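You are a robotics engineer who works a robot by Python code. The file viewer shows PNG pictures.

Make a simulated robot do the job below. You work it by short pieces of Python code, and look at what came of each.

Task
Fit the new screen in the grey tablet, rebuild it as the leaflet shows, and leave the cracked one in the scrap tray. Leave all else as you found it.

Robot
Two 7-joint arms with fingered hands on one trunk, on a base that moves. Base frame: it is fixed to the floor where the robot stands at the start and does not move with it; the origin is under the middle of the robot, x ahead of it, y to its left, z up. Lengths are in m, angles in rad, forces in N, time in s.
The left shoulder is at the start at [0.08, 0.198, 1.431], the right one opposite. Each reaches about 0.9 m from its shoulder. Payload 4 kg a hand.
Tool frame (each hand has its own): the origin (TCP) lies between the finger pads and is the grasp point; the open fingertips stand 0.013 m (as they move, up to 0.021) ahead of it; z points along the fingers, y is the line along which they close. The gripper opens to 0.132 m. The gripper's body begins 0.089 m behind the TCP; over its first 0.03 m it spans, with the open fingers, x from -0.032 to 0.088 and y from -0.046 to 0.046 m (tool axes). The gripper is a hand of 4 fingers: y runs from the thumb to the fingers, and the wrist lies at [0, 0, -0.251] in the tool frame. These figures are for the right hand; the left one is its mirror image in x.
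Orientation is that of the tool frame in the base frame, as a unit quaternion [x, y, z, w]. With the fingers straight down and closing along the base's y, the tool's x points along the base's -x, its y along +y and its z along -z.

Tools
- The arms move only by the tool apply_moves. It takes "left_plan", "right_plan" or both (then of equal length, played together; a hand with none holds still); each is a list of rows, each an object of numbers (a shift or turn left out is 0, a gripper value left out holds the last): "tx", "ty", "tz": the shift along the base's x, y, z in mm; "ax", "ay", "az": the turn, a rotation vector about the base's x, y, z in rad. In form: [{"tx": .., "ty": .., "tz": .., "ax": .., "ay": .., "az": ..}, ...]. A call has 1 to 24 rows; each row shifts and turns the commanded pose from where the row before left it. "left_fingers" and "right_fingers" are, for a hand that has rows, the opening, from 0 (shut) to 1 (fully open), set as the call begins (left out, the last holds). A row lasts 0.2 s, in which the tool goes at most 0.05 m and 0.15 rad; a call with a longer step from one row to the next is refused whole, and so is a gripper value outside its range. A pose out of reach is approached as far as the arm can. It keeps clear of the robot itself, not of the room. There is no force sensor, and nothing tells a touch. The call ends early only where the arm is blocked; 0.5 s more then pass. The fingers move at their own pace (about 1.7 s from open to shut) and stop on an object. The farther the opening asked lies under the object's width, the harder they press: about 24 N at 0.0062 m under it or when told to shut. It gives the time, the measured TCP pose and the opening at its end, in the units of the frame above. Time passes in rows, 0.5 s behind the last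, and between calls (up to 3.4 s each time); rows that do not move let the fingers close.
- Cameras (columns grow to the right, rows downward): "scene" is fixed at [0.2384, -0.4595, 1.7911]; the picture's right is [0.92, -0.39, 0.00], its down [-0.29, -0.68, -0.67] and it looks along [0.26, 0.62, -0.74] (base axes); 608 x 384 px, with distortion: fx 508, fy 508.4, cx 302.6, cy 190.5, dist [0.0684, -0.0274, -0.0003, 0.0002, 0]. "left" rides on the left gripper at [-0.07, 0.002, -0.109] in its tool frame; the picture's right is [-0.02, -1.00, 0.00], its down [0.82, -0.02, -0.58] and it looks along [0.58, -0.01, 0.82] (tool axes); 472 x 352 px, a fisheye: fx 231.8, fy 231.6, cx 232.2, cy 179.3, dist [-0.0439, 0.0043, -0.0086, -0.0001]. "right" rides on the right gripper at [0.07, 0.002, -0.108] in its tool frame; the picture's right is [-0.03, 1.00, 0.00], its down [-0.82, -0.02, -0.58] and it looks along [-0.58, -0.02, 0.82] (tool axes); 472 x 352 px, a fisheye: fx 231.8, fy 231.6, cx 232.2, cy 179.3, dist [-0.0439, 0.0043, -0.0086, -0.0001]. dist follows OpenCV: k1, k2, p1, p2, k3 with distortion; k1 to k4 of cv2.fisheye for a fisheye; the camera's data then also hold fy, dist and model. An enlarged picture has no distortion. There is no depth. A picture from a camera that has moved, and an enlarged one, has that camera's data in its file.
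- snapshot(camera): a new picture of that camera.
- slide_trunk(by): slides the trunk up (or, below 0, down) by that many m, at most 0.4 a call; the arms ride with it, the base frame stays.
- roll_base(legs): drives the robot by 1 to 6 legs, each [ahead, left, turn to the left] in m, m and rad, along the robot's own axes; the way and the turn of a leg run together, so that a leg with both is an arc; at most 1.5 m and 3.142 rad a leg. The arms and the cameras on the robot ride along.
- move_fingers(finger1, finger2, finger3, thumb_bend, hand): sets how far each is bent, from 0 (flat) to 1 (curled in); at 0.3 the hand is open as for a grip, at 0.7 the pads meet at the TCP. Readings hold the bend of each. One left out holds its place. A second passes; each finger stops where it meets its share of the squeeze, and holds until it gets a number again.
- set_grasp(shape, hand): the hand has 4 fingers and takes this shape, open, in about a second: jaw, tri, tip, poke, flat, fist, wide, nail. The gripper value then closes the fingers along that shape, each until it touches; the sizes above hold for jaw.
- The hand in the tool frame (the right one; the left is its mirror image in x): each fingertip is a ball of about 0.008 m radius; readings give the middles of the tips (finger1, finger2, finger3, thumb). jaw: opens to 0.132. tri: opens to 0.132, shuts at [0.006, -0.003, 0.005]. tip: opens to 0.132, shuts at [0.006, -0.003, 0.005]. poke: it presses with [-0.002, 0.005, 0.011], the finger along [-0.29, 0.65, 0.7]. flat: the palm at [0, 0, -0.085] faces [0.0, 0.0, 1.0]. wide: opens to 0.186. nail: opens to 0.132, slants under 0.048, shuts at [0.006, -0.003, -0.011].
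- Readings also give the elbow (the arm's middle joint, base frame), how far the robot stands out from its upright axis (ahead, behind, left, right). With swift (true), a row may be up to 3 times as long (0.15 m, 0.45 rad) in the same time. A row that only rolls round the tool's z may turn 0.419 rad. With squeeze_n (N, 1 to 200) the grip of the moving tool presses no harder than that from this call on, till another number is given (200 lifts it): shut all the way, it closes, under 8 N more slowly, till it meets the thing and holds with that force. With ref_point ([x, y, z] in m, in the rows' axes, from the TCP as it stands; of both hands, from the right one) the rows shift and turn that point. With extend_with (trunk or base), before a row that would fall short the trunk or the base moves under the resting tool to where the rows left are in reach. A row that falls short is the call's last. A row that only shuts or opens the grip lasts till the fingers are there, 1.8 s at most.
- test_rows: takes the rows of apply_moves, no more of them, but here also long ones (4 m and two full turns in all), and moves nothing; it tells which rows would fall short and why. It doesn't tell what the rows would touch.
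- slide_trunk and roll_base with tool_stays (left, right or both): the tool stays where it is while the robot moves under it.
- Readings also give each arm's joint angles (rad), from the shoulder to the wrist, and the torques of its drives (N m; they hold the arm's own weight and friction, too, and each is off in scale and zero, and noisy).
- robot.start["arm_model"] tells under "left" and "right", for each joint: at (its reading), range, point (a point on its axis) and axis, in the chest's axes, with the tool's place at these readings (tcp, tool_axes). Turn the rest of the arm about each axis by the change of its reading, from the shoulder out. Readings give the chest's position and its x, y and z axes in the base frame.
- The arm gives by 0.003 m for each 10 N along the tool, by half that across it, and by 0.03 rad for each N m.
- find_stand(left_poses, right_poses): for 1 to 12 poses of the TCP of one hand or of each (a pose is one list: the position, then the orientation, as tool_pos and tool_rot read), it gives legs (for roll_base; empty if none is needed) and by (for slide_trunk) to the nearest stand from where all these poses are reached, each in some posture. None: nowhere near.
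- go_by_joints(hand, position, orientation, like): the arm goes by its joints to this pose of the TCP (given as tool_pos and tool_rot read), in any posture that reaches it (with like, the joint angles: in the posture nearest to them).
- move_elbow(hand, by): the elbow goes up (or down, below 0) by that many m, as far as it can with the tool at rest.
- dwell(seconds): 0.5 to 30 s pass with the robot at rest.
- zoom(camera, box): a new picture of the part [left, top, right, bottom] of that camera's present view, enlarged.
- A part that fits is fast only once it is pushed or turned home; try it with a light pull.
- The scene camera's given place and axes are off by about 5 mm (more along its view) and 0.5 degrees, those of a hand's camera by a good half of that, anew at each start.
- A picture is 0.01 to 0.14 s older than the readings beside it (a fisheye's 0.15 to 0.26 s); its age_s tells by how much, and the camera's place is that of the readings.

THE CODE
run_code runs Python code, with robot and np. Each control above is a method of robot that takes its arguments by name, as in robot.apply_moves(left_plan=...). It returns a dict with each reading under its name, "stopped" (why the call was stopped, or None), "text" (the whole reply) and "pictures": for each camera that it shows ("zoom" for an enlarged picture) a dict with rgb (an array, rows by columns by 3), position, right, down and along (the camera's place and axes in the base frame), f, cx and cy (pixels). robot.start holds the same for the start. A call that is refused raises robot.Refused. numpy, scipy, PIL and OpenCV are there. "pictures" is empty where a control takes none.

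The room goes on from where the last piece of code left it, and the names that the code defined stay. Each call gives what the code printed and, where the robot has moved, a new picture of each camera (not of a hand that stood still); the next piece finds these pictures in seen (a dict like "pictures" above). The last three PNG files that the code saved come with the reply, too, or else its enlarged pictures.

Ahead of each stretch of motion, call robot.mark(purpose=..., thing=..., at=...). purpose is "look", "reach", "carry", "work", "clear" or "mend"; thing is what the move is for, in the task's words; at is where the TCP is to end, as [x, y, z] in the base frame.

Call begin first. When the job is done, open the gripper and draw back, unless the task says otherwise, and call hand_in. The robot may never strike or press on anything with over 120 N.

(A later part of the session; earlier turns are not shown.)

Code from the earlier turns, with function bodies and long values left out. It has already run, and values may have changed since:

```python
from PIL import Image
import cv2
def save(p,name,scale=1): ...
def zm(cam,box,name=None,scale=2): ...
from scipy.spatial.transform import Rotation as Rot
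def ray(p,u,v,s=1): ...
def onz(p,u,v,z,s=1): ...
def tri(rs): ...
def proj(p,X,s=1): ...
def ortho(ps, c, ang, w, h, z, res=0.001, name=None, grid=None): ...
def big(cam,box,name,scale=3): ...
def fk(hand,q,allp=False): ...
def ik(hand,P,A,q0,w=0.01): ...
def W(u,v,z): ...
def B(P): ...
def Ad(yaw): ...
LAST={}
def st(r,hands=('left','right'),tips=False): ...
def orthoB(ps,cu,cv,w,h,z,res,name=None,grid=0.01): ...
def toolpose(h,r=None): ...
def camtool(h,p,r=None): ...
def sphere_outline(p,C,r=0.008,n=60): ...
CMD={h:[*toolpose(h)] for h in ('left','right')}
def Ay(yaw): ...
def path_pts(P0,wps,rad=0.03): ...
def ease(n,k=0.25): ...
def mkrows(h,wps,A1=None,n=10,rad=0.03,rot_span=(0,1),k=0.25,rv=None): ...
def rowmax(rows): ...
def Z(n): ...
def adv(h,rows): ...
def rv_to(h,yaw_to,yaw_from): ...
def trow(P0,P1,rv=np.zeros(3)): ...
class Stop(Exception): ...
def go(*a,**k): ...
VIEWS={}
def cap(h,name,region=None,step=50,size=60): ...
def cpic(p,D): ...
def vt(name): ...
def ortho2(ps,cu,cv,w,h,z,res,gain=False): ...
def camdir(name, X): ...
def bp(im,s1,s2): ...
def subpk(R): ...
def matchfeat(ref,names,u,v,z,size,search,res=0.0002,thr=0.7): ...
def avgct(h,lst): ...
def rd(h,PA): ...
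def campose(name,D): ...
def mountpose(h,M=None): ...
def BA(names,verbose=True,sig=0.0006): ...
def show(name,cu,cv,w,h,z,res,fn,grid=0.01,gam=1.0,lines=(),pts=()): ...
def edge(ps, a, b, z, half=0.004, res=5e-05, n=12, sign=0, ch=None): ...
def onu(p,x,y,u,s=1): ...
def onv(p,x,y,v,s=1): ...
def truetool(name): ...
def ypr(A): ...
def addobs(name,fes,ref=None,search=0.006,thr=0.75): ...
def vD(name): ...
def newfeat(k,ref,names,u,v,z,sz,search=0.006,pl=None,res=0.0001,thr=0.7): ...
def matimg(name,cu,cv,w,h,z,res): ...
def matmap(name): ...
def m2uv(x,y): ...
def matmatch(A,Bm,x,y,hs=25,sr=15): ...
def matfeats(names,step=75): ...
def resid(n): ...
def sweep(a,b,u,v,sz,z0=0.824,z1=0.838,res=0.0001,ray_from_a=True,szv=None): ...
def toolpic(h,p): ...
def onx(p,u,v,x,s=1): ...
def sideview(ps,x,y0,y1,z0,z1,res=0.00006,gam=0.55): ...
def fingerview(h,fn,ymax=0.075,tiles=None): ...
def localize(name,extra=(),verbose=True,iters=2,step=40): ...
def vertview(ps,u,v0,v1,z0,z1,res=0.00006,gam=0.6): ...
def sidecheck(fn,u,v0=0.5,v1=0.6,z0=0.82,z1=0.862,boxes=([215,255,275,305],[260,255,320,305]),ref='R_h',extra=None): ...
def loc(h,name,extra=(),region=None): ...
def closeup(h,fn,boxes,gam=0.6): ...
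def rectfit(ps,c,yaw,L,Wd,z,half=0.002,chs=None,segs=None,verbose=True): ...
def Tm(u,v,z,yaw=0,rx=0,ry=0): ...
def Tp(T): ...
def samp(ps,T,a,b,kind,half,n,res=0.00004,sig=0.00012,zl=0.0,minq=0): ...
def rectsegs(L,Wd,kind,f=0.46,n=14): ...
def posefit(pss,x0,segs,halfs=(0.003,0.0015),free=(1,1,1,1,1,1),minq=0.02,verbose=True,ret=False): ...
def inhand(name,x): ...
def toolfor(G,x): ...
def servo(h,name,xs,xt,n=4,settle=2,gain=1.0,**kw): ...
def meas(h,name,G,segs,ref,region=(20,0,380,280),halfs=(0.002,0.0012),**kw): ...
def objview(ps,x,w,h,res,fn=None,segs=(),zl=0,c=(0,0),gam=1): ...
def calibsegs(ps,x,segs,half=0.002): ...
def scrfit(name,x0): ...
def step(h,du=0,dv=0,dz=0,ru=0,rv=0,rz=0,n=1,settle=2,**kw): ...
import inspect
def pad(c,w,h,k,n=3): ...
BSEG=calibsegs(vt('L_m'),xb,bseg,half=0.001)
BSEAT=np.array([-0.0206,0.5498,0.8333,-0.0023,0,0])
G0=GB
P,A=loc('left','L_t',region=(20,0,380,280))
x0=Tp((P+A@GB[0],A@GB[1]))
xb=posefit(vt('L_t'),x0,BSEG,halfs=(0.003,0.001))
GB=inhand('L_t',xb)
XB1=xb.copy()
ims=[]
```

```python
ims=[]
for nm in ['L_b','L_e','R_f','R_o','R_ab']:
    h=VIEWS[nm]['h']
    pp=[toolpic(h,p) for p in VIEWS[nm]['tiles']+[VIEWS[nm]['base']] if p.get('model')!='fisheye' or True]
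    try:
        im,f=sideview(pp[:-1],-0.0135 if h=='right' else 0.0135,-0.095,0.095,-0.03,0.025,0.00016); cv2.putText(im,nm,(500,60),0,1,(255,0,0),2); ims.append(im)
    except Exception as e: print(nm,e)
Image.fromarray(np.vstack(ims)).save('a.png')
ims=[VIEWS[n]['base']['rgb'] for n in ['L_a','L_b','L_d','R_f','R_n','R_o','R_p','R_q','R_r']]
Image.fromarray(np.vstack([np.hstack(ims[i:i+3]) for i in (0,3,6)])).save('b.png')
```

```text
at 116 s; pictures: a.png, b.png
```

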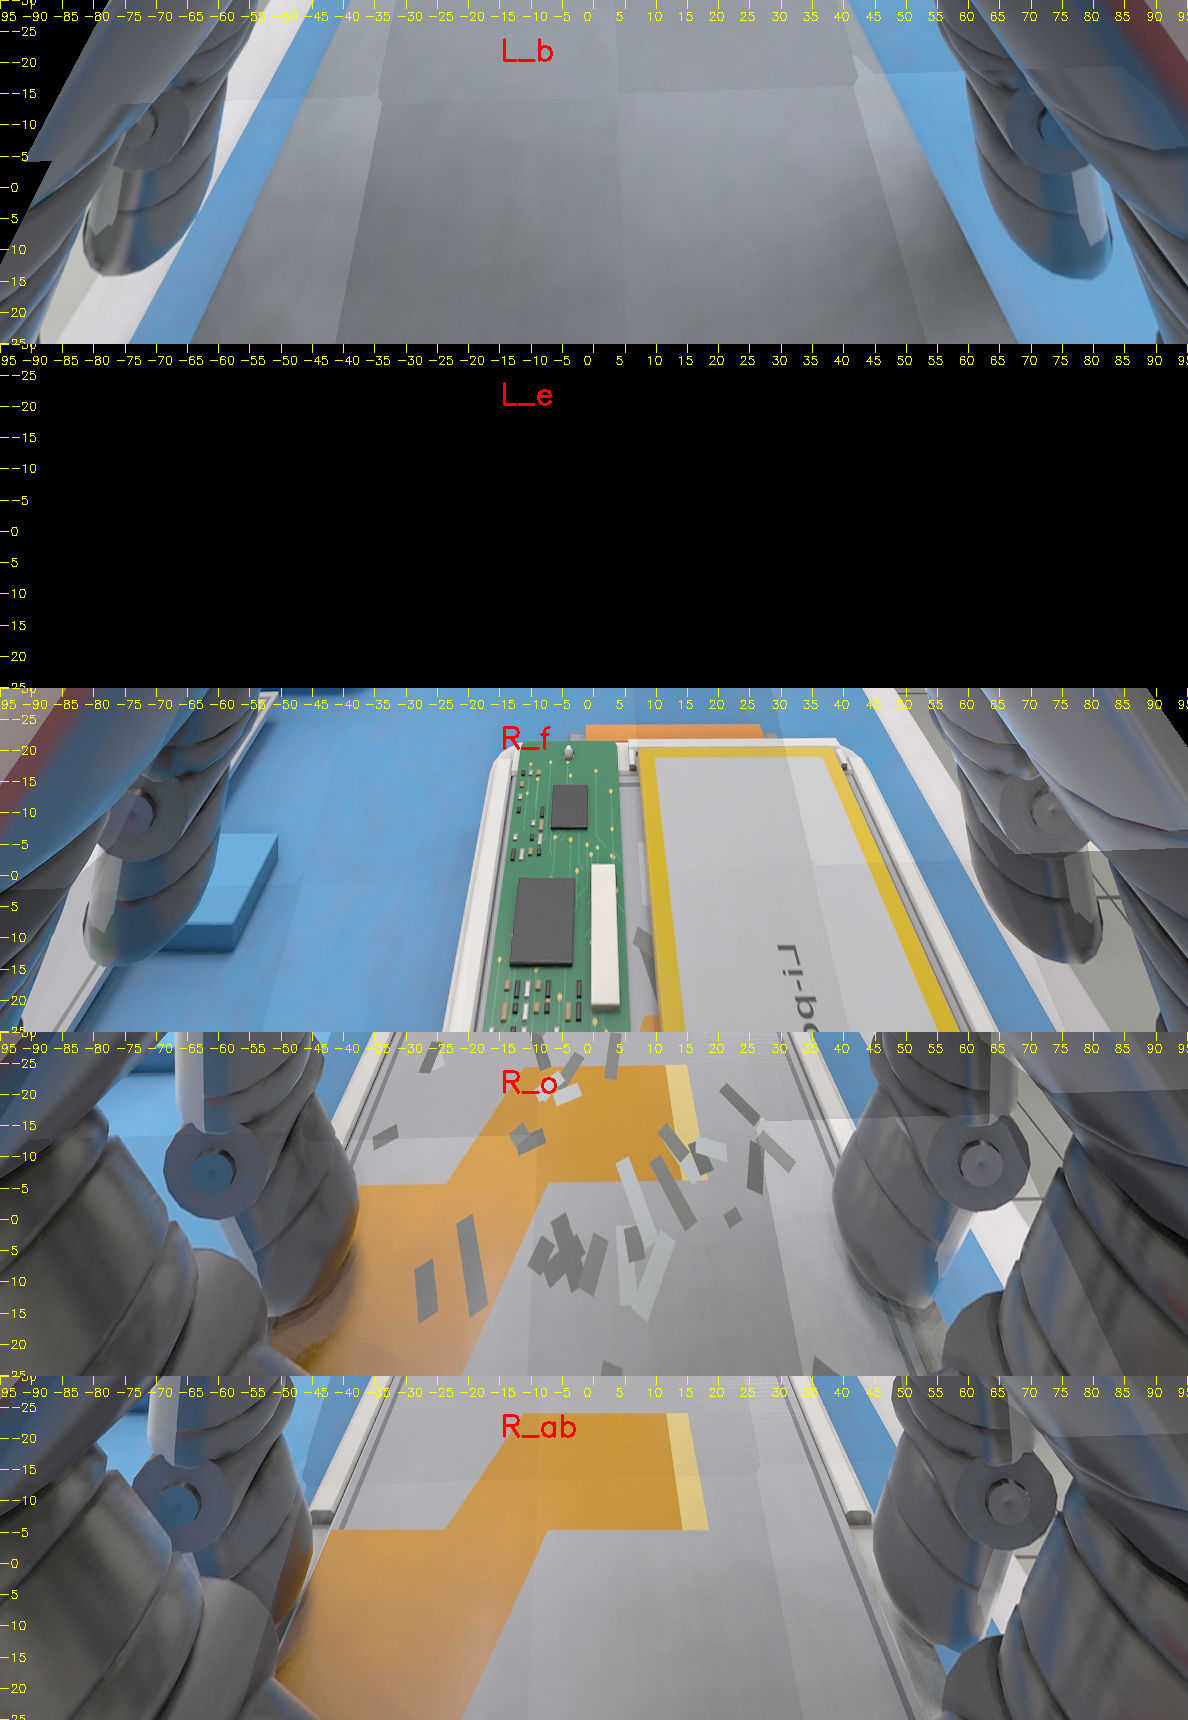

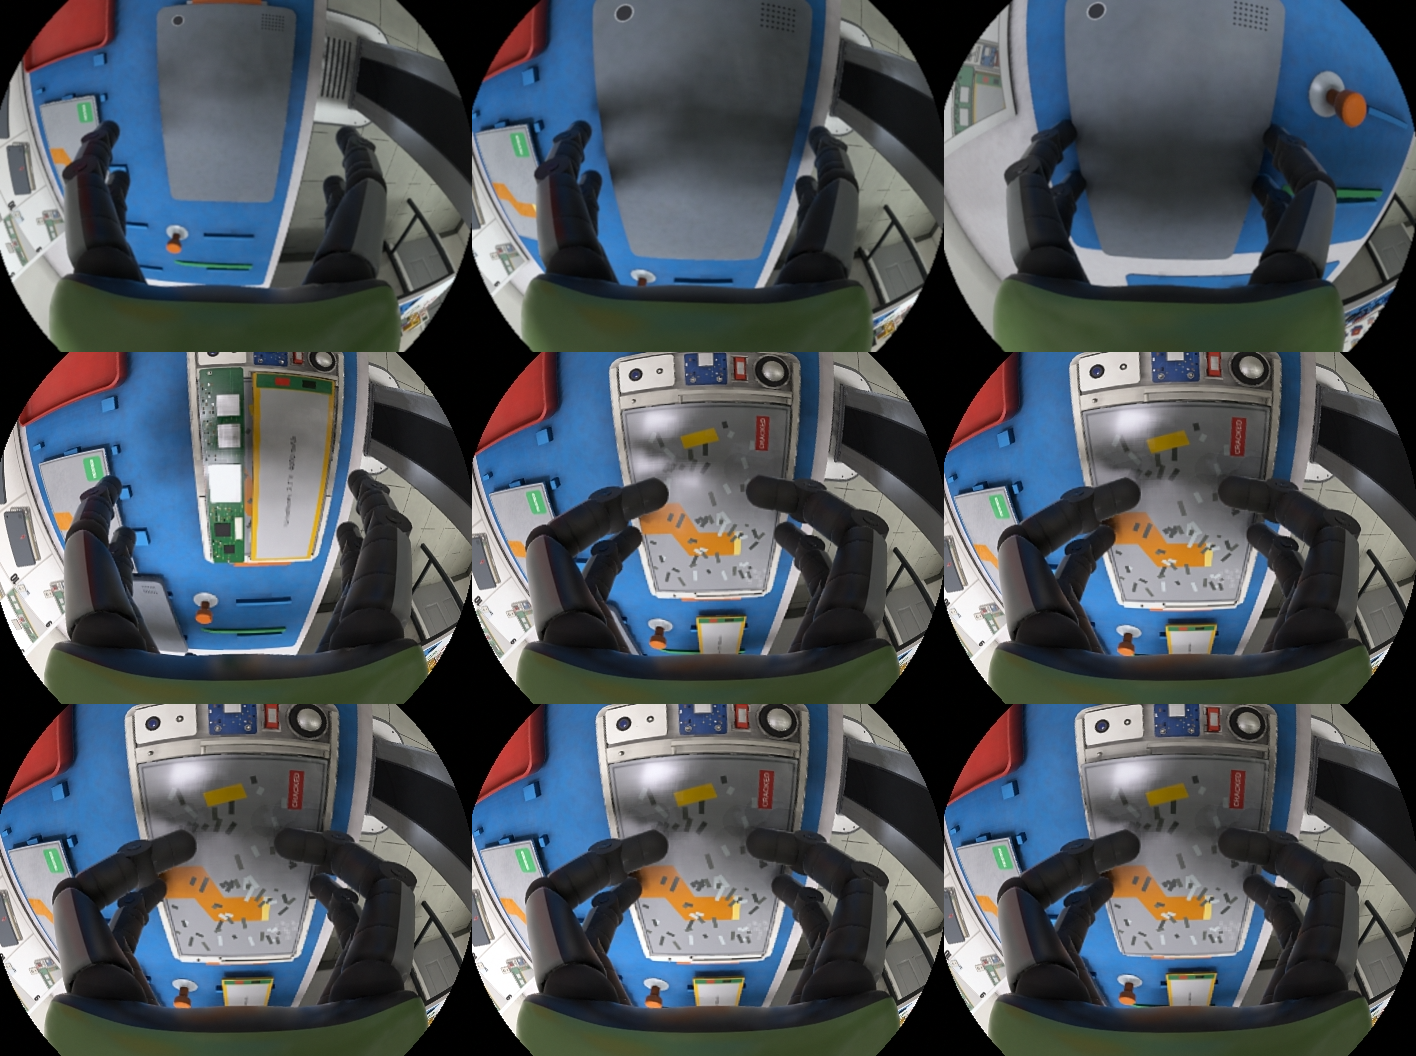

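```python
robot.mark(purpose='mend',thing='battery',at=[float(x) for x in W(XB1[0],XB1[1],0.826)])
r=go(left=mkrows('left',[W(-0.2525,0.558,0.842)],n=2))
r=robot.set_grasp(shape='jaw',hand='left'); st(r,('left',),True)
rows=Z(1)+mkrows('left',[W(XB1[0]+0.0003,XB1[1]-0.0007,0.8272)],Ay(XB1[3]+0.004),n=5,rot_span=(0.2,1))+Z(1)
r=go(left=rows,left_fingers=0.055/0.132,tips=True)
P,A=loc('left','L_u',region=(20,0,380,280))
xb=posefit(vt('L_u'),XB1,BSEG,halfs=(0.002,0.001))
GB=inhand('L_u',xb);print('in hand',GB[0]*1000,'yaw diff',xb[3]-ypr(A)[0])
fingerview('left','a.png',ymax=0.06)
```

```text
t 116.8 stopped None
left uvz [-0.2538  0.5597  0.8418] yaw -0.0081 zaxis [ 0.0046  0.0077 -1.    ] w 0.0002 q [ 0.17 -0.5   0.86  1.46  0.83 -2.28  0.64]
   cmd [-0.2525  0.558   0.842 ] meas-cmd mm [-1.3  1.7 -0.2] rot [0.0017 0.0011 0.    ]
t 117.7 stopped None
left uvz [-0.2539  0.5599  0.8417] yaw -0.0081 zaxis [ 0.0046  0.0077 -1.    ] w 0.1217 q [ 0.17 -0.5   0.86  1.46  0.83 -2.28  0.64]
   tips [[-0.0184, 0.0709, 0.0057], [0.018, 0.0715, 0.0064], [0.0176, -0.0682, 0.0071], [-0.0181, -0.0705, 0.0061]] tq [-0.02, 5.97, 9.87, 6.82, 0.01, -0.24, 0.06]
t 120.8 stopped None
left uvz [-0.2495  0.5609  0.8267] yaw -0.0902 zaxis [-0.0042 -0.0047 -1.    ] w 0.0552 q [ 0.15 -0.48  0.82  1.44  0.8  -2.24  0.55]
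   tips [[-0.0175, 0.0356, 0.0048], [0.0181, 0.0356, 0.0052], [0.0184, -0.0347, 0.0051], [-0.0185, -0.0358, 0.005]] tq [0.08, 6.12, 9.67, 6.54, -0.04, -0.29, 0.03]
   cmd [-0.2498  0.5599  0.8272] meas-cmd mm [ 0.4  1.  -0.5] rot [-0.0047  0.0042 -0.003 ]
L_u n 45 45 res med/max 0.07 0.45 corr [  1.3   6.1 -10.8  -0.9   0.9   0.1] 
   tool [-0.2492  0.561   0.8275] [-0.0765  0.0001 -0.0059]
   true-cmd mm [0.66 1.12 0.28] rot [-0.0059 -0.0001  0.0107]
pose [-0.2502  0.5607  0.8117 -0.0919 -0.0009 -0.0001] inl 66 66 rms mm 0.02
in hand [ 0.9781 -0.2607 15.8135] yaw diff -0.015384293526794865
at 121 s; pictures: scene, left, a.png
```

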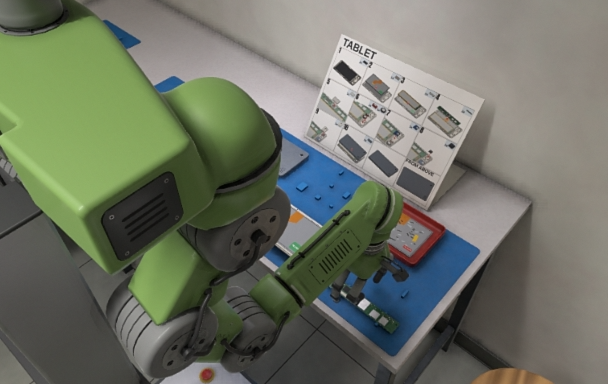

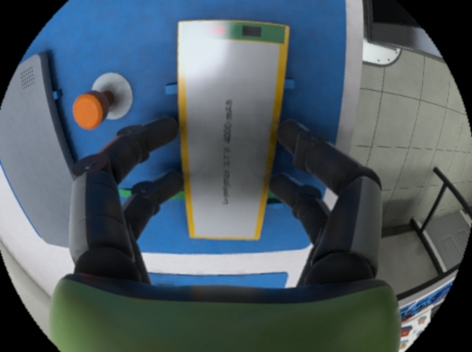

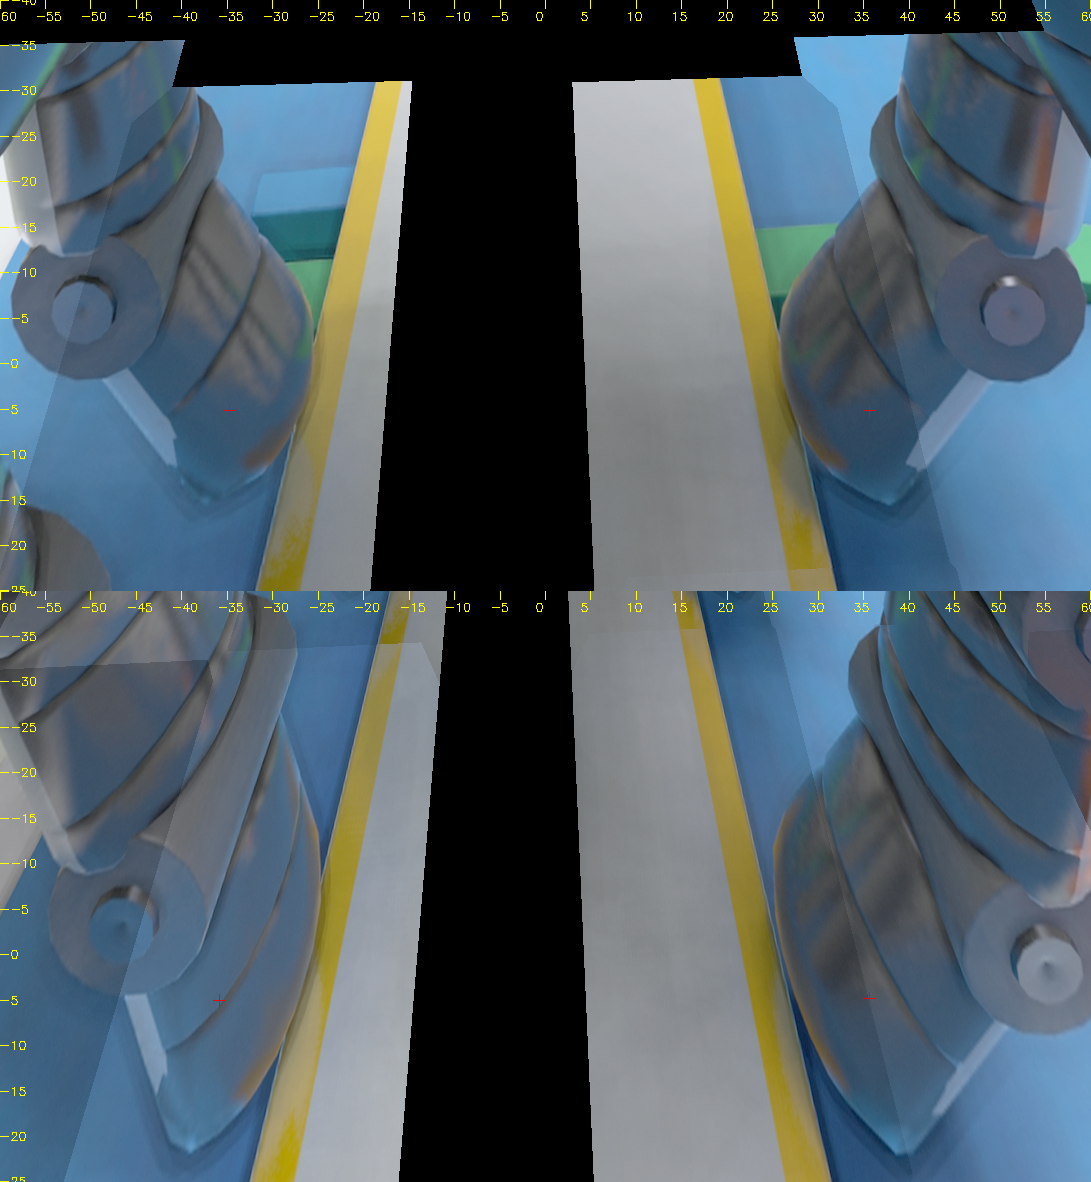

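```python
robot.mark(purpose='reach',thing='battery',at=[float(x) for x in W(XB1[0],XB1[1],0.8247)])
r=step('left',dz=-2.2,n=1,settle=0)
z=B(toolpose('left')[0])[2]
if abs(z-0.8246)<0.001:
    r=go(left=Z(3),left_fingers=0.0,squeeze_n=20,tips=True)
P,A=loc('left','L_v',region=(20,0,380,280))
xb=posefit(vt('L_v'),XB1,BSEG,halfs=(0.005,0.002,0.001))
GB=inhand('L_v',xb);print('in hand',GB[0]*1000,'yaw diff',xb[3]-ypr(A)[0])
fingerview('left','a.png',ymax=0.06)
```

```text
t 121.3 stopped None
left uvz [-0.2487  0.5594  0.8271] yaw -0.0914 zaxis [-0.0032 -0.0065 -1.    ] w 0.0552 q [ 0.15 -0.48  0.81  1.44  0.79 -2.23  0.55]
   cmd [-0.2498  0.5599  0.825 ] meas-cmd mm [ 1.1 -0.5  2.1] rot [-0.0065  0.0032 -0.0041]
L_v n 42 42 res med/max 0.08 0.35 corr [ 1.4 -1.9 -0.2 -0.8  1.1 -1. ] 
   tool [-0.2489  0.5608  0.8268] [-0.0891 -0.0014 -0.0066]
   true-cmd mm [0.92 0.88 1.81] rot [-0.0066  0.0014 -0.0018]
pose [-0.2501  0.5607  0.8116 -0.0915 -0.0004  0.0002] inl 66 66 rms mm 0.019
in hand [ 1.1909 -0.0652 15.1589] yaw diff -0.0024393764546748603
at 121 s; pictures: scene, a.png
```

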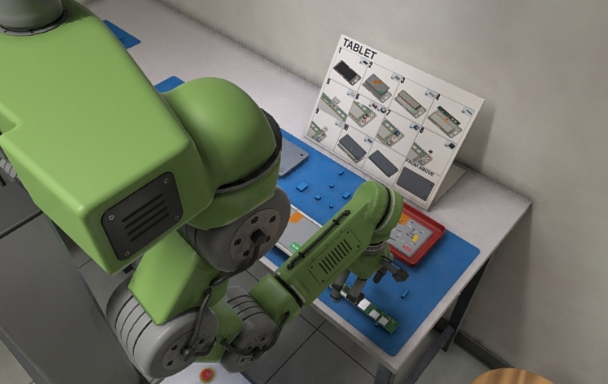

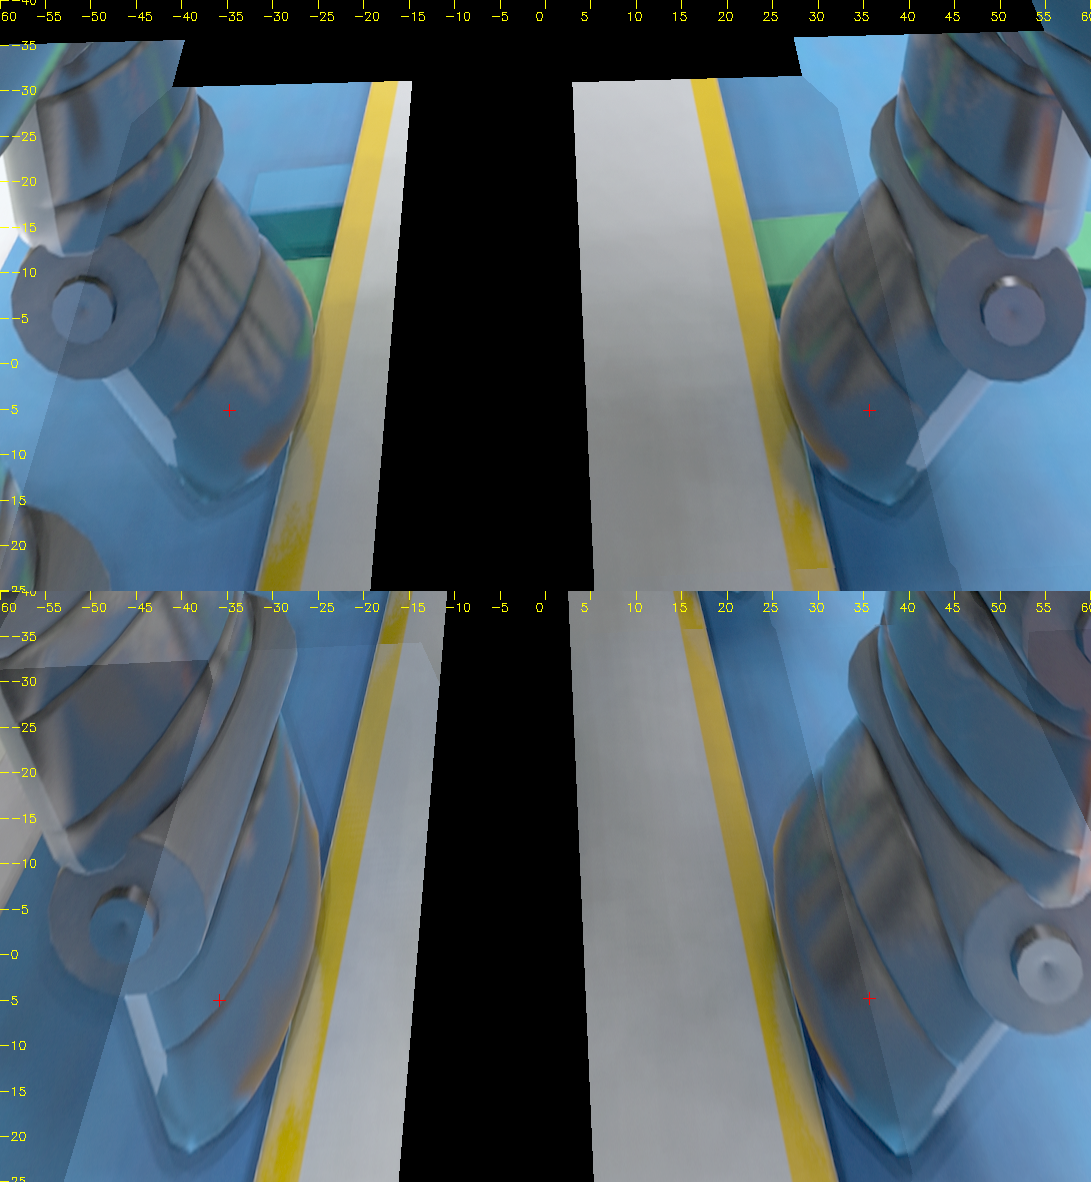

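```python
print(LAST['left_joint torques'])
r=step('left',dz=-1.8,n=1,settle=1,tips=True)
z=B(toolpose('left')[0])[2]
if abs(z-0.8244)<0.0011:
    r=go(left=Z(3),left_fingers=0.0,squeeze_n=20,tips=True)
P,A=loc('left','L_v',region=(20,0,380,280))
xb=posefit(vt('L_v'),XB1,BSEG,halfs=(0.005,0.002,0.001))
GB=inhand('L_v',xb);print('in hand',GB[0]*1000,'yaw diff',xb[3]-ypr(A)[0])
fingerview('left','a.png',ymax=0.06)
```

```text
[0.25, 6.32, 9.66, 6.58, -0.03, -0.16, 0.01]
t 121.9 stopped None
left uvz [-0.2493  0.5625  0.8231] yaw -0.0902 zaxis [-0.0032 -0.0065 -1.    ] w 0.0553 q [ 0.15 -0.47  0.81  1.43  0.79 -2.22  0.55]
   tips [[-0.0175, 0.0356, 0.0048], [0.0181, 0.0356, 0.0052], [0.018, -0.0357, 0.0047], [-0.0185, -0.0358, 0.005]] tq [-0.22, 6.31, 9.68, 6.19, 0.14, -0.16, 0.11]
   cmd [-0.2498  0.5599  0.8232] meas-cmd mm [ 0.5  2.6 -0.1] rot [-0.0065  0.0032 -0.003 ]
L_v n 45 45 res med/max 0.08 0.44 corr [-0.7 -0.1  0.2 -0.3  0.7  1.3] 
   tool [-0.2493  0.5612  0.8238] [-0.0884 -0.0009 -0.007 ]
   true-cmd mm [0.55 1.31 0.63] rot [-0.007   0.0009 -0.0012]
pose [-0.2502  0.5607  0.8117 -0.0919 -0.001  -0.0004] inl 65 65 rms mm 0.018
in hand [ 0.8444 -0.4858 12.1761] yaw diff -0.003464769827862285
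at 122 s; pictures: scene, a.png
```

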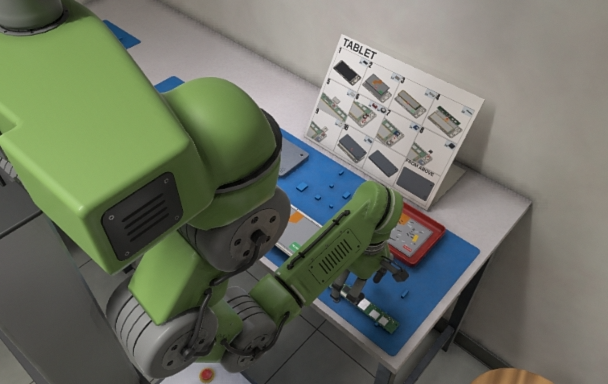

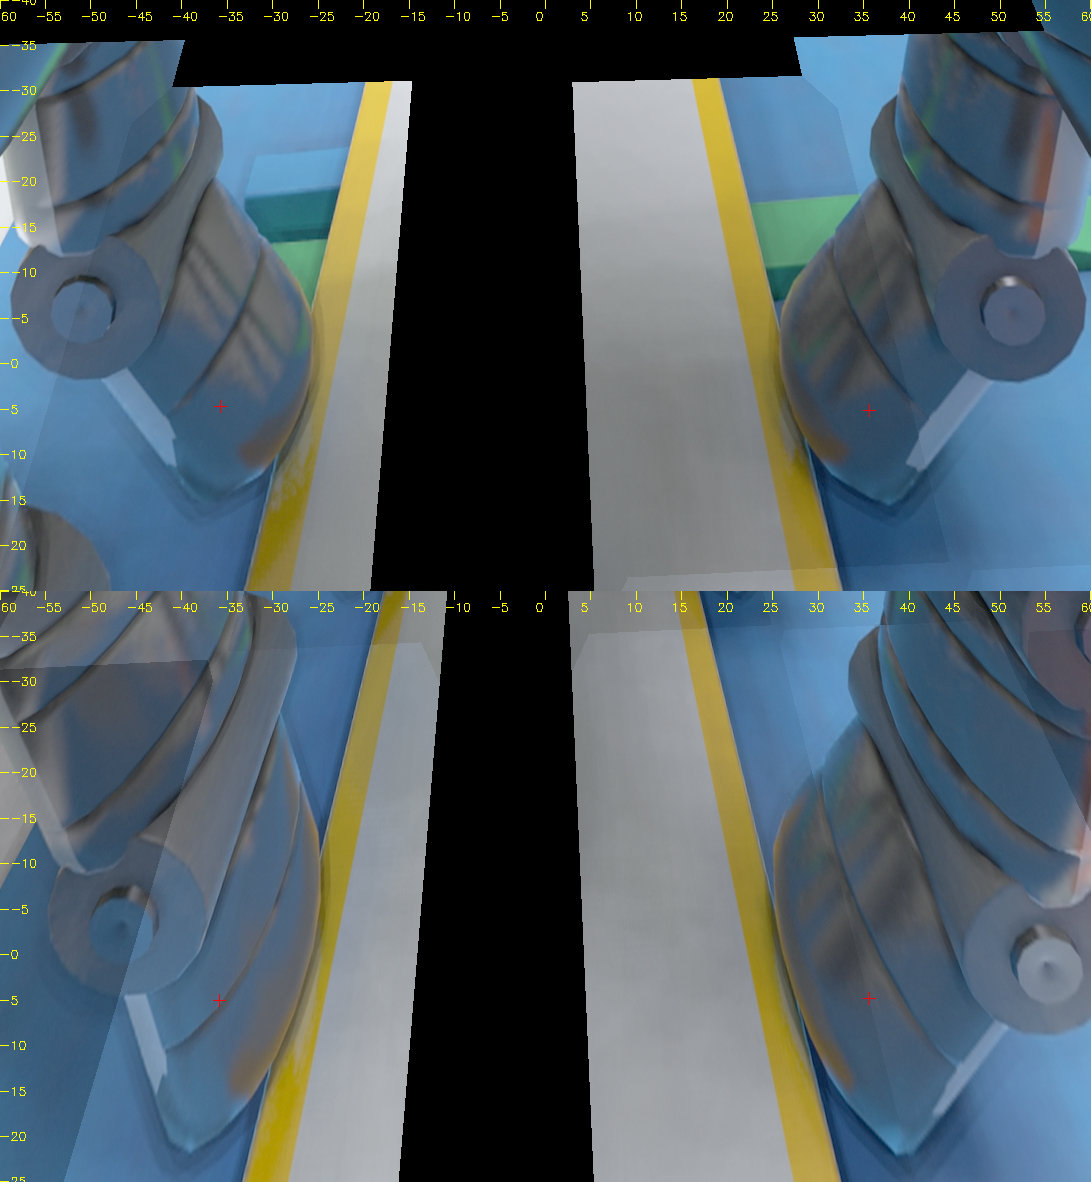

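```python
r=go(left=[dict(tz=1.0)]+Z(4),left_fingers=0.0,squeeze_n=20,tips=True)
P,A=loc('left','L_v',region=(20,0,380,280))
xb=posefit(vt('L_v'),XB1,BSEG,halfs=(0.005,0.002,0.001))
GB=inhand('L_v',xb);print('in hand',GB[0]*1000,'yaw diff',xb[3]-ypr(A)[0])
fingerview('left','a.png',ymax=0.06)
```

```text
t 123.4 stopped None
left uvz [-0.2507  0.5623  0.8255] yaw -0.0886 zaxis [ 0.  0. -1.] w 0.0445 q [ 0.16 -0.47  0.81  1.44  0.79 -2.22  0.54]
   tips [[-0.0186, 0.029, 0.0058], [0.0176, 0.0291, 0.0049], [0.0175, -0.0321, 0.0049], [-0.0186, -0.0293, 0.0048]] tq [0.33, 4.35, 7.57, 4.56, -0.14, -0.62, 0.07]
   cmd [-0.2498  0.5599  0.8242] meas-cmd mm [-0.8  2.5  1.3] rot [ 0.     -0.     -0.0013]
L_v n 39 39 res med/max 0.07 0.49 corr [ 0.3  0.3  0.8  0.2 -0.2  1.2] 
   tool [-0.2504  0.562   0.8256] [-0.0878 -0.0015 -0.0008]
   true-cmd mm [-0.53  2.12  1.41] rot [-0.0008  0.0015 -0.0006]
pose [-0.2503  0.5606  0.8115 -0.0929 -0.0002  0.0003] inl 63 63 rms mm 0.02
in hand [-0.2408 -1.3708 14.0618] yaw diff -0.0050924785235285375
at 123 s; pictures: scene, left, a.png
```

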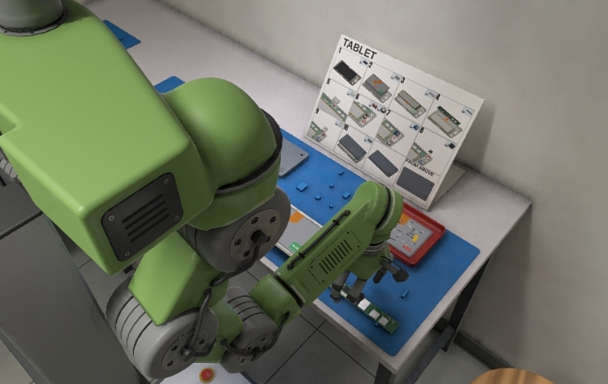

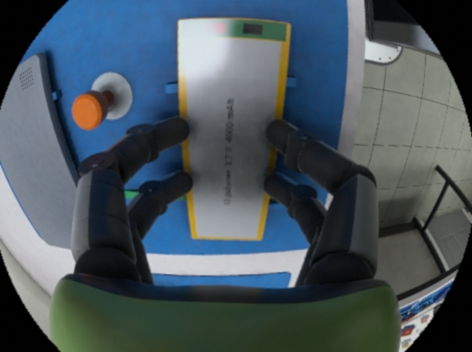

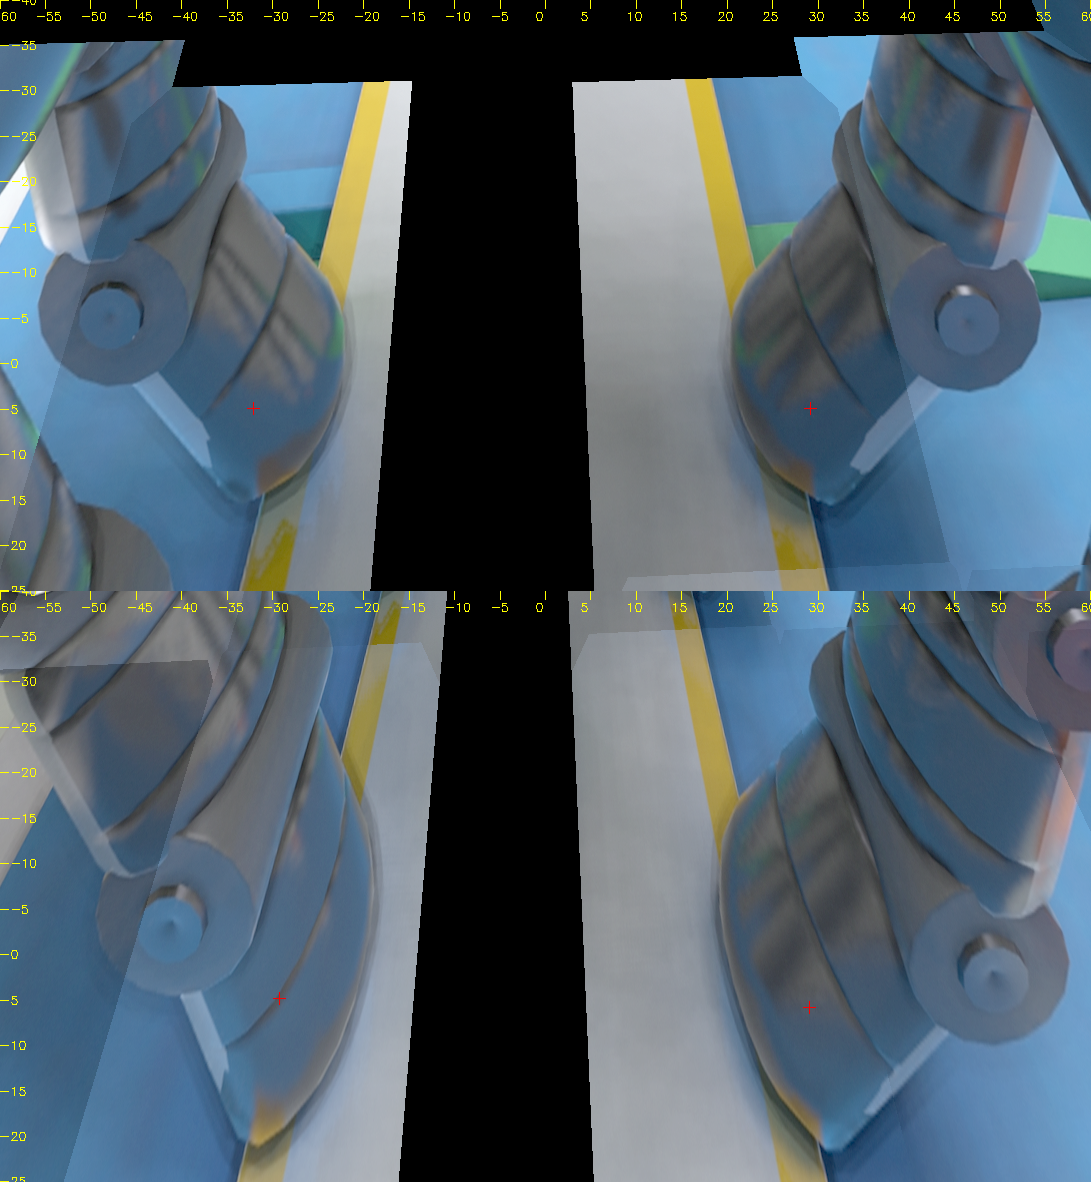

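```python
robot.mark(purpose='carry',thing='battery',at=[float(x) for x in W(-0.0206,0.5505,0.8475)])
G0=GB
r=go(left=[dict(tz=2.5),dict(tz=2.5)]+Z(2),tips=True)
P,A=loc('left','L_w',region=(20,0,380,280))
x0=Tp((P+A@GB[0],A@GB[1]))
xb=posefit(vt('L_w'),x0,BSEG,halfs=(0.003,0.0015,0.001))
GB=inhand('L_w',xb);print('in hand',GB[0]*1000,G0[0]*1000,Rot.from_matrix(GB[1]@G0[1].T).as_rotvec())
fingerview('left','a.png',ymax=0.06)
```

```text
t 124.6 stopped None
left uvz [-0.2495  0.5607  0.8295] yaw -0.0886 zaxis [-0.0032 -0.0065 -1.    ] w 0.0443 q [ 0.15 -0.48  0.82  1.44  0.8  -2.24  0.56]
   tips [[-0.0186, 0.029, 0.0058], [0.0176, 0.0291, 0.0049], [0.0175, -0.0321, 0.0049], [-0.0186, -0.0293, 0.0048]] tq [0.09, 6.5, 10.01, 6.76, -0.01, -0.25, 0.06]
   cmd [-0.2498  0.5599  0.8292] meas-cmd mm [0.4 0.8 0.3] rot [-0.0065  0.0032 -0.0013]
L_w n 40 40 res med/max 0.07 0.54 corr [ 0.8  1.1 -0.3 -0.   0.   0.3] 
   tool [-0.2494  0.5614  0.8284] [-0.0887 -0.0007 -0.0067]
   true-cmd mm [ 0.47  1.5  -0.83] rot [-0.0067  0.0007 -0.0014]
pose [-0.2492  0.5599  0.8142 -0.0935 -0.0062 -0.0022] inl 63 63 rms mm 0.022
in hand [-0.2432 -1.3855 14.198 ] [-0.2408 -1.3708 14.0618] [ 0.0002 -0.0011 -0.0002]
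at 125 s; pictures: scene, a.png
```

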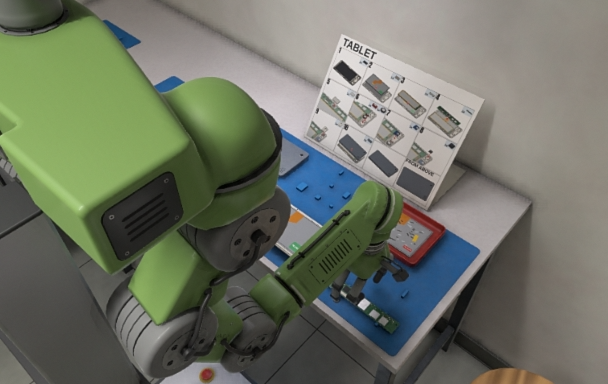

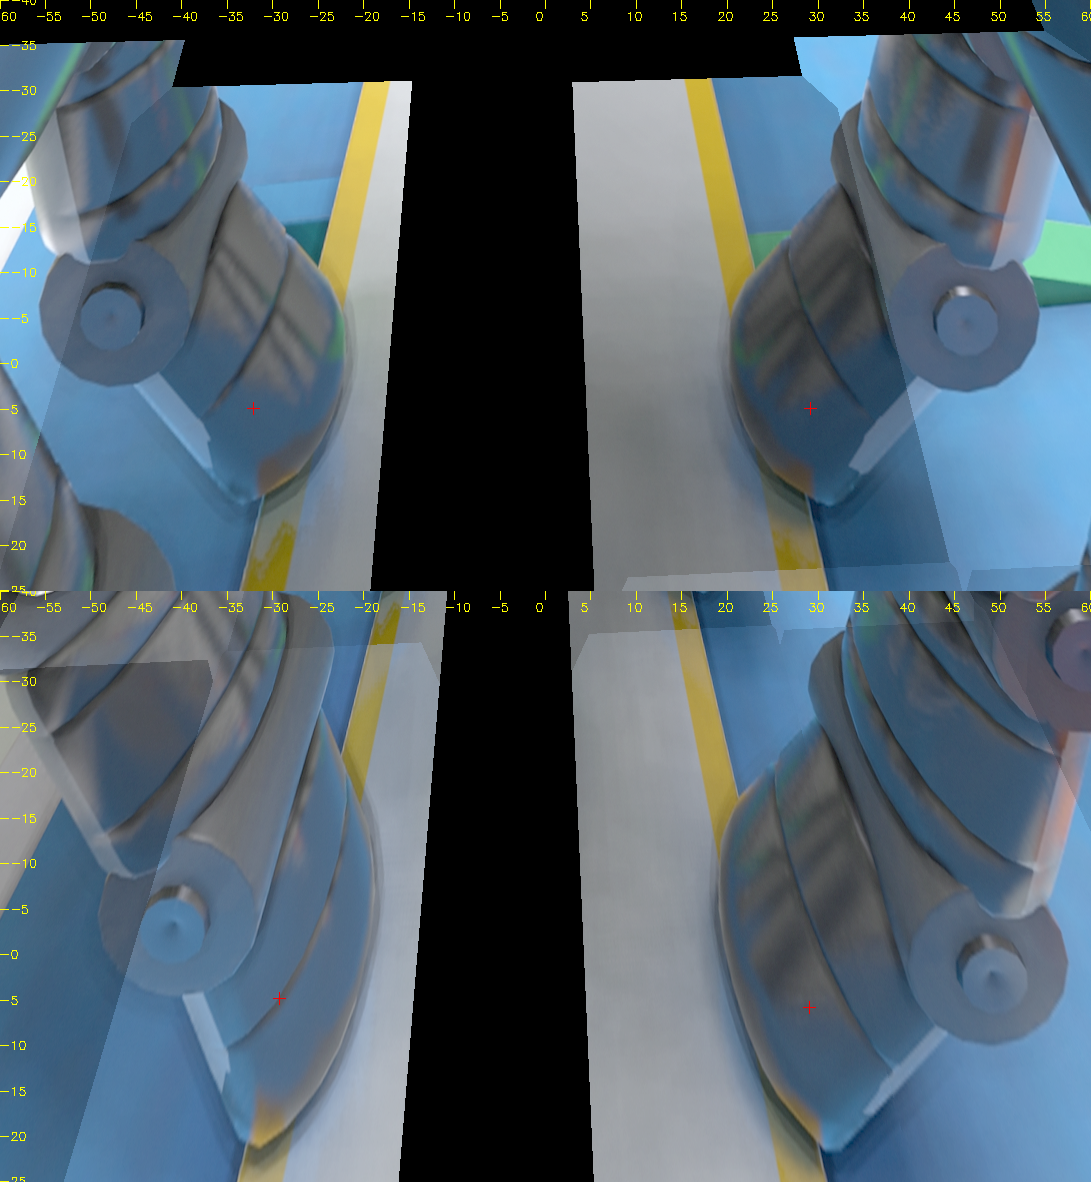

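```python
G0=GB
r=go(left=[dict(tz=2.),dict(tz=2.)]+Z(2))
P,A=loc('left','L_w',region=(20,0,380,280))
x0=Tp((P+A@GB[0],A@GB[1]))
xb=posefit(vt('L_w'),x0,BSEG,halfs=(0.003,0.0015,0.001))
GB=inhand('L_w',xb);print('in hand',GB[0]*1000,G0[0]*1000,Rot.from_matrix(GB[1]@G0[1].T).as_rotvec())
Pt,At=toolfor(GB,BSEAT); print(B(Pt),ypr(At))
save(robot.snapshot(camera='left')['pictures']['left'],'l.png',1)
```

```text
t 125.5 stopped None
left uvz [-0.2486  0.562   0.8343] yaw -0.0886 zaxis [-0.0042 -0.0047 -1.    ] w 0.0443 q [ 0.15 -0.48  0.84  1.44  0.81 -2.26  0.57]
   cmd [-0.2498  0.5599  0.8332] meas-cmd mm [1.2 2.1 1.1] rot [-0.0047  0.0042 -0.0013]
L_w n 41 41 res med/max 0.06 0.47 corr [ 0.7 -1.  -0.1  0.4 -0.1  1.6] 
   tool [-0.2491  0.561   0.8326] [-0.0886 -0.0015 -0.0065]
   true-cmd mm [ 0.7   1.17 -0.61] rot [-0.0065  0.0015 -0.0013]
pose [-0.249   0.5596  0.8184 -0.0933 -0.0071 -0.002 ] inl 63 63 rms mm 0.02
in hand [-0.2431 -1.3755 14.2107] [-0.2432 -1.3855 14.198 ] [ 0.001  -0.0006 -0.0001]
[-0.0208  0.5512  0.8475] [ 0.0025 -0.0028  0.0005]
at 126 s; pictures: scene, left, l.png
```

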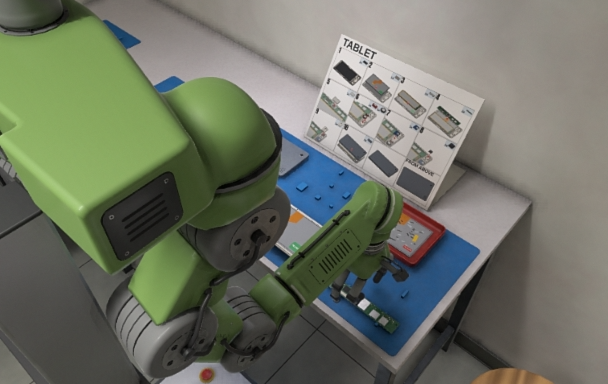

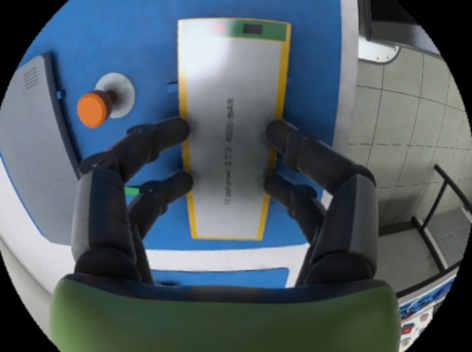

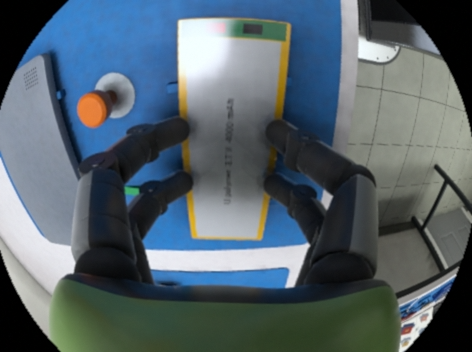

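```python
p0=B(CMD['left'][0]); pt=B(Pt)
rows=mkrows('left',[W(p0[0],p0[1],0.868),W(pt[0],pt[1]-0.0005,0.868),W(pt[0],pt[1]-0.0005,pt[2]+0.0040)],At,n=13,rad=0.018,rot_span=(0.1,0.8))+Z(2)
print(rowmax(rows)); print(robot.test_rows(left_plan=rows)['text'][:200])
r=go(left=rows,tips=True)
xb=meas('left','L_x',GB,BSEG,BSEAT)
```

```text
(np.float64(25.98319951999689), np.float64(0.012363594068437046))
every row is in reach
left fingertips at the last pose, as now bent (base frame): [[0.526, 0.247, 0.847], [0.511, 0.28, 0.847], [0.456, 0.254, 0.847], [0.474, 0.223, 0.847]]
t 129.2 stopped None
left uvz [-0.0222  0.5512  0.8523] yaw 0.0007 zaxis [ 0.  0. -1.] w 0.0443 q [-0.53 -0.46  1.04  1.22  0.81 -2.25  1.34]
   tips [[-0.0186, 0.029, 0.0058], [0.0176, 0.0291, 0.0049], [0.0175, -0.0321, 0.0049], [-0.0186, -0.0293, 0.0048]] tq [0.28, 7.13, 11.17, 7.13, 0.03, -0.2, 0.02]
   cmd [-0.0208  0.5507  0.8515] meas-cmd mm [-1.4  0.6  0.8] rot [-0.0005 -0.0028 -0.0017]
L_x n 84 84 res med/max 0.09 0.74 corr [-0.2 -0.5  2.   1.  -1.  -1. ] 
   tool [-0.0205  0.5514  0.8521] [ 0.0014 -0.0018 -0.0008]
   true-cmd mm [0.35 0.77 0.54] rot [-0.0013 -0.0011 -0.001 ]
pose [-0.0202  0.5501  0.8378 -0.0029 -0.0023 -0.0021] inl 63 63 rms mm 0.023
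in-hand change [-0.01  0.07 -0.07  0.43 -0.99 -0.98]
ERR (u,v,z,yaw,roll,pitch) [ 0.36  0.31  4.47 -0.61 -2.26 -2.05]
at 129 s; pictures: scene, left, 1982_zoom.png, 1983_zoom.png, 1984_zoom.png
```

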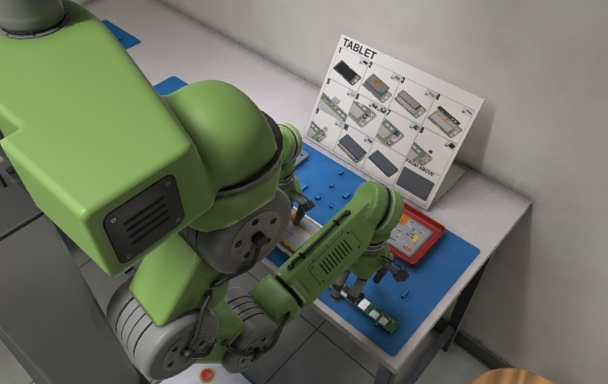

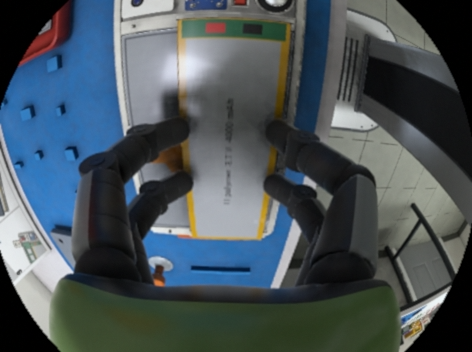

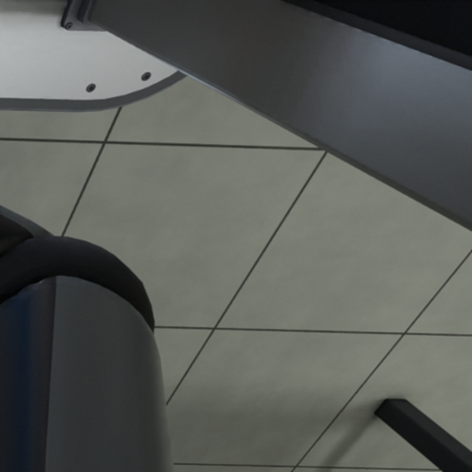

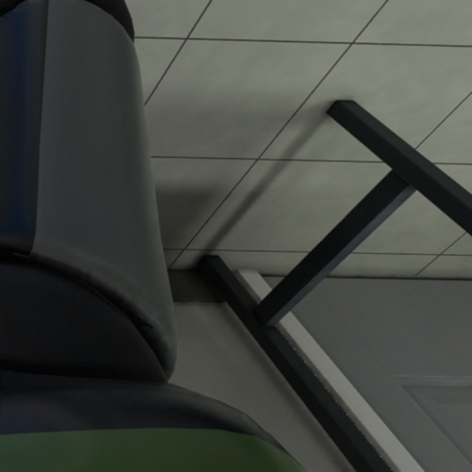

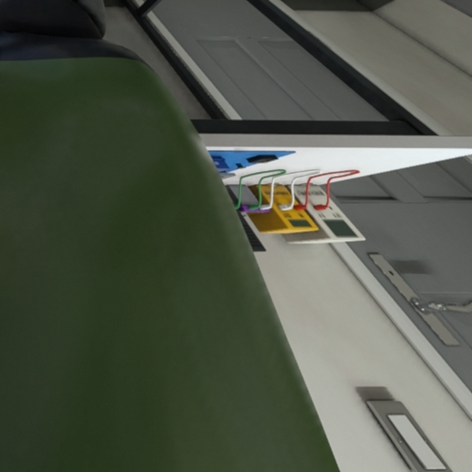

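```python
r=step('left',du=-0.4,dv=-0.3,dz=-4.8,n=3,settle=2,tips=True)
xb=meas('left','L_y',GB,BSEG,BSEAT)
show('L_y',-0.02,0.555,0.2,0.09,xb[2],0.00016,'a.png')
```

```text
t 130.3 stopped None
left uvz [-0.0208  0.5509  0.8482] yaw 0.0007 zaxis [-0.0022  0.0034 -1.    ] w 0.0443 q [-0.53 -0.46  1.03  1.22  0.79 -2.23  1.32]
   tips [[-0.0186, 0.029, 0.0058], [0.0176, 0.0291, 0.0049], [0.0175, -0.0321, 0.0049], [-0.0186, -0.0293, 0.0048]] tq [-0.23, 5.47, 9.67, 5.54, 0.19, -0.35, 0.09]
   cmd [-0.0212  0.5504  0.8467] meas-cmd mm [0.4 0.5 1.5] rot [ 0.0029 -0.0007 -0.0017]
L_y n 78 78 res med/max 0.1 0.4 corr [ 0.9  0.4 -0.6  0.8  1.3  0.5] 
   tool [-0.0213  0.5509  0.8475] [ 0.0011 -0.0033  0.0011]
   true-cmd mm [-0.07  0.58  0.79] rot [ 0.0006  0.0005 -0.0013]
pose [-0.0211  0.5497  0.8333 -0.0033 -0.0008  0.0005] inl 63 63 rms mm 0.02
in-hand change [-0.    0.12 -0.03  0.35 -1.38 -0.04]
ERR (u,v,z,yaw,roll,pitch) [-0.48 -0.09 -0.04 -0.98 -0.82  0.46]
at 130 s; pictures: scene, left, a.png
```

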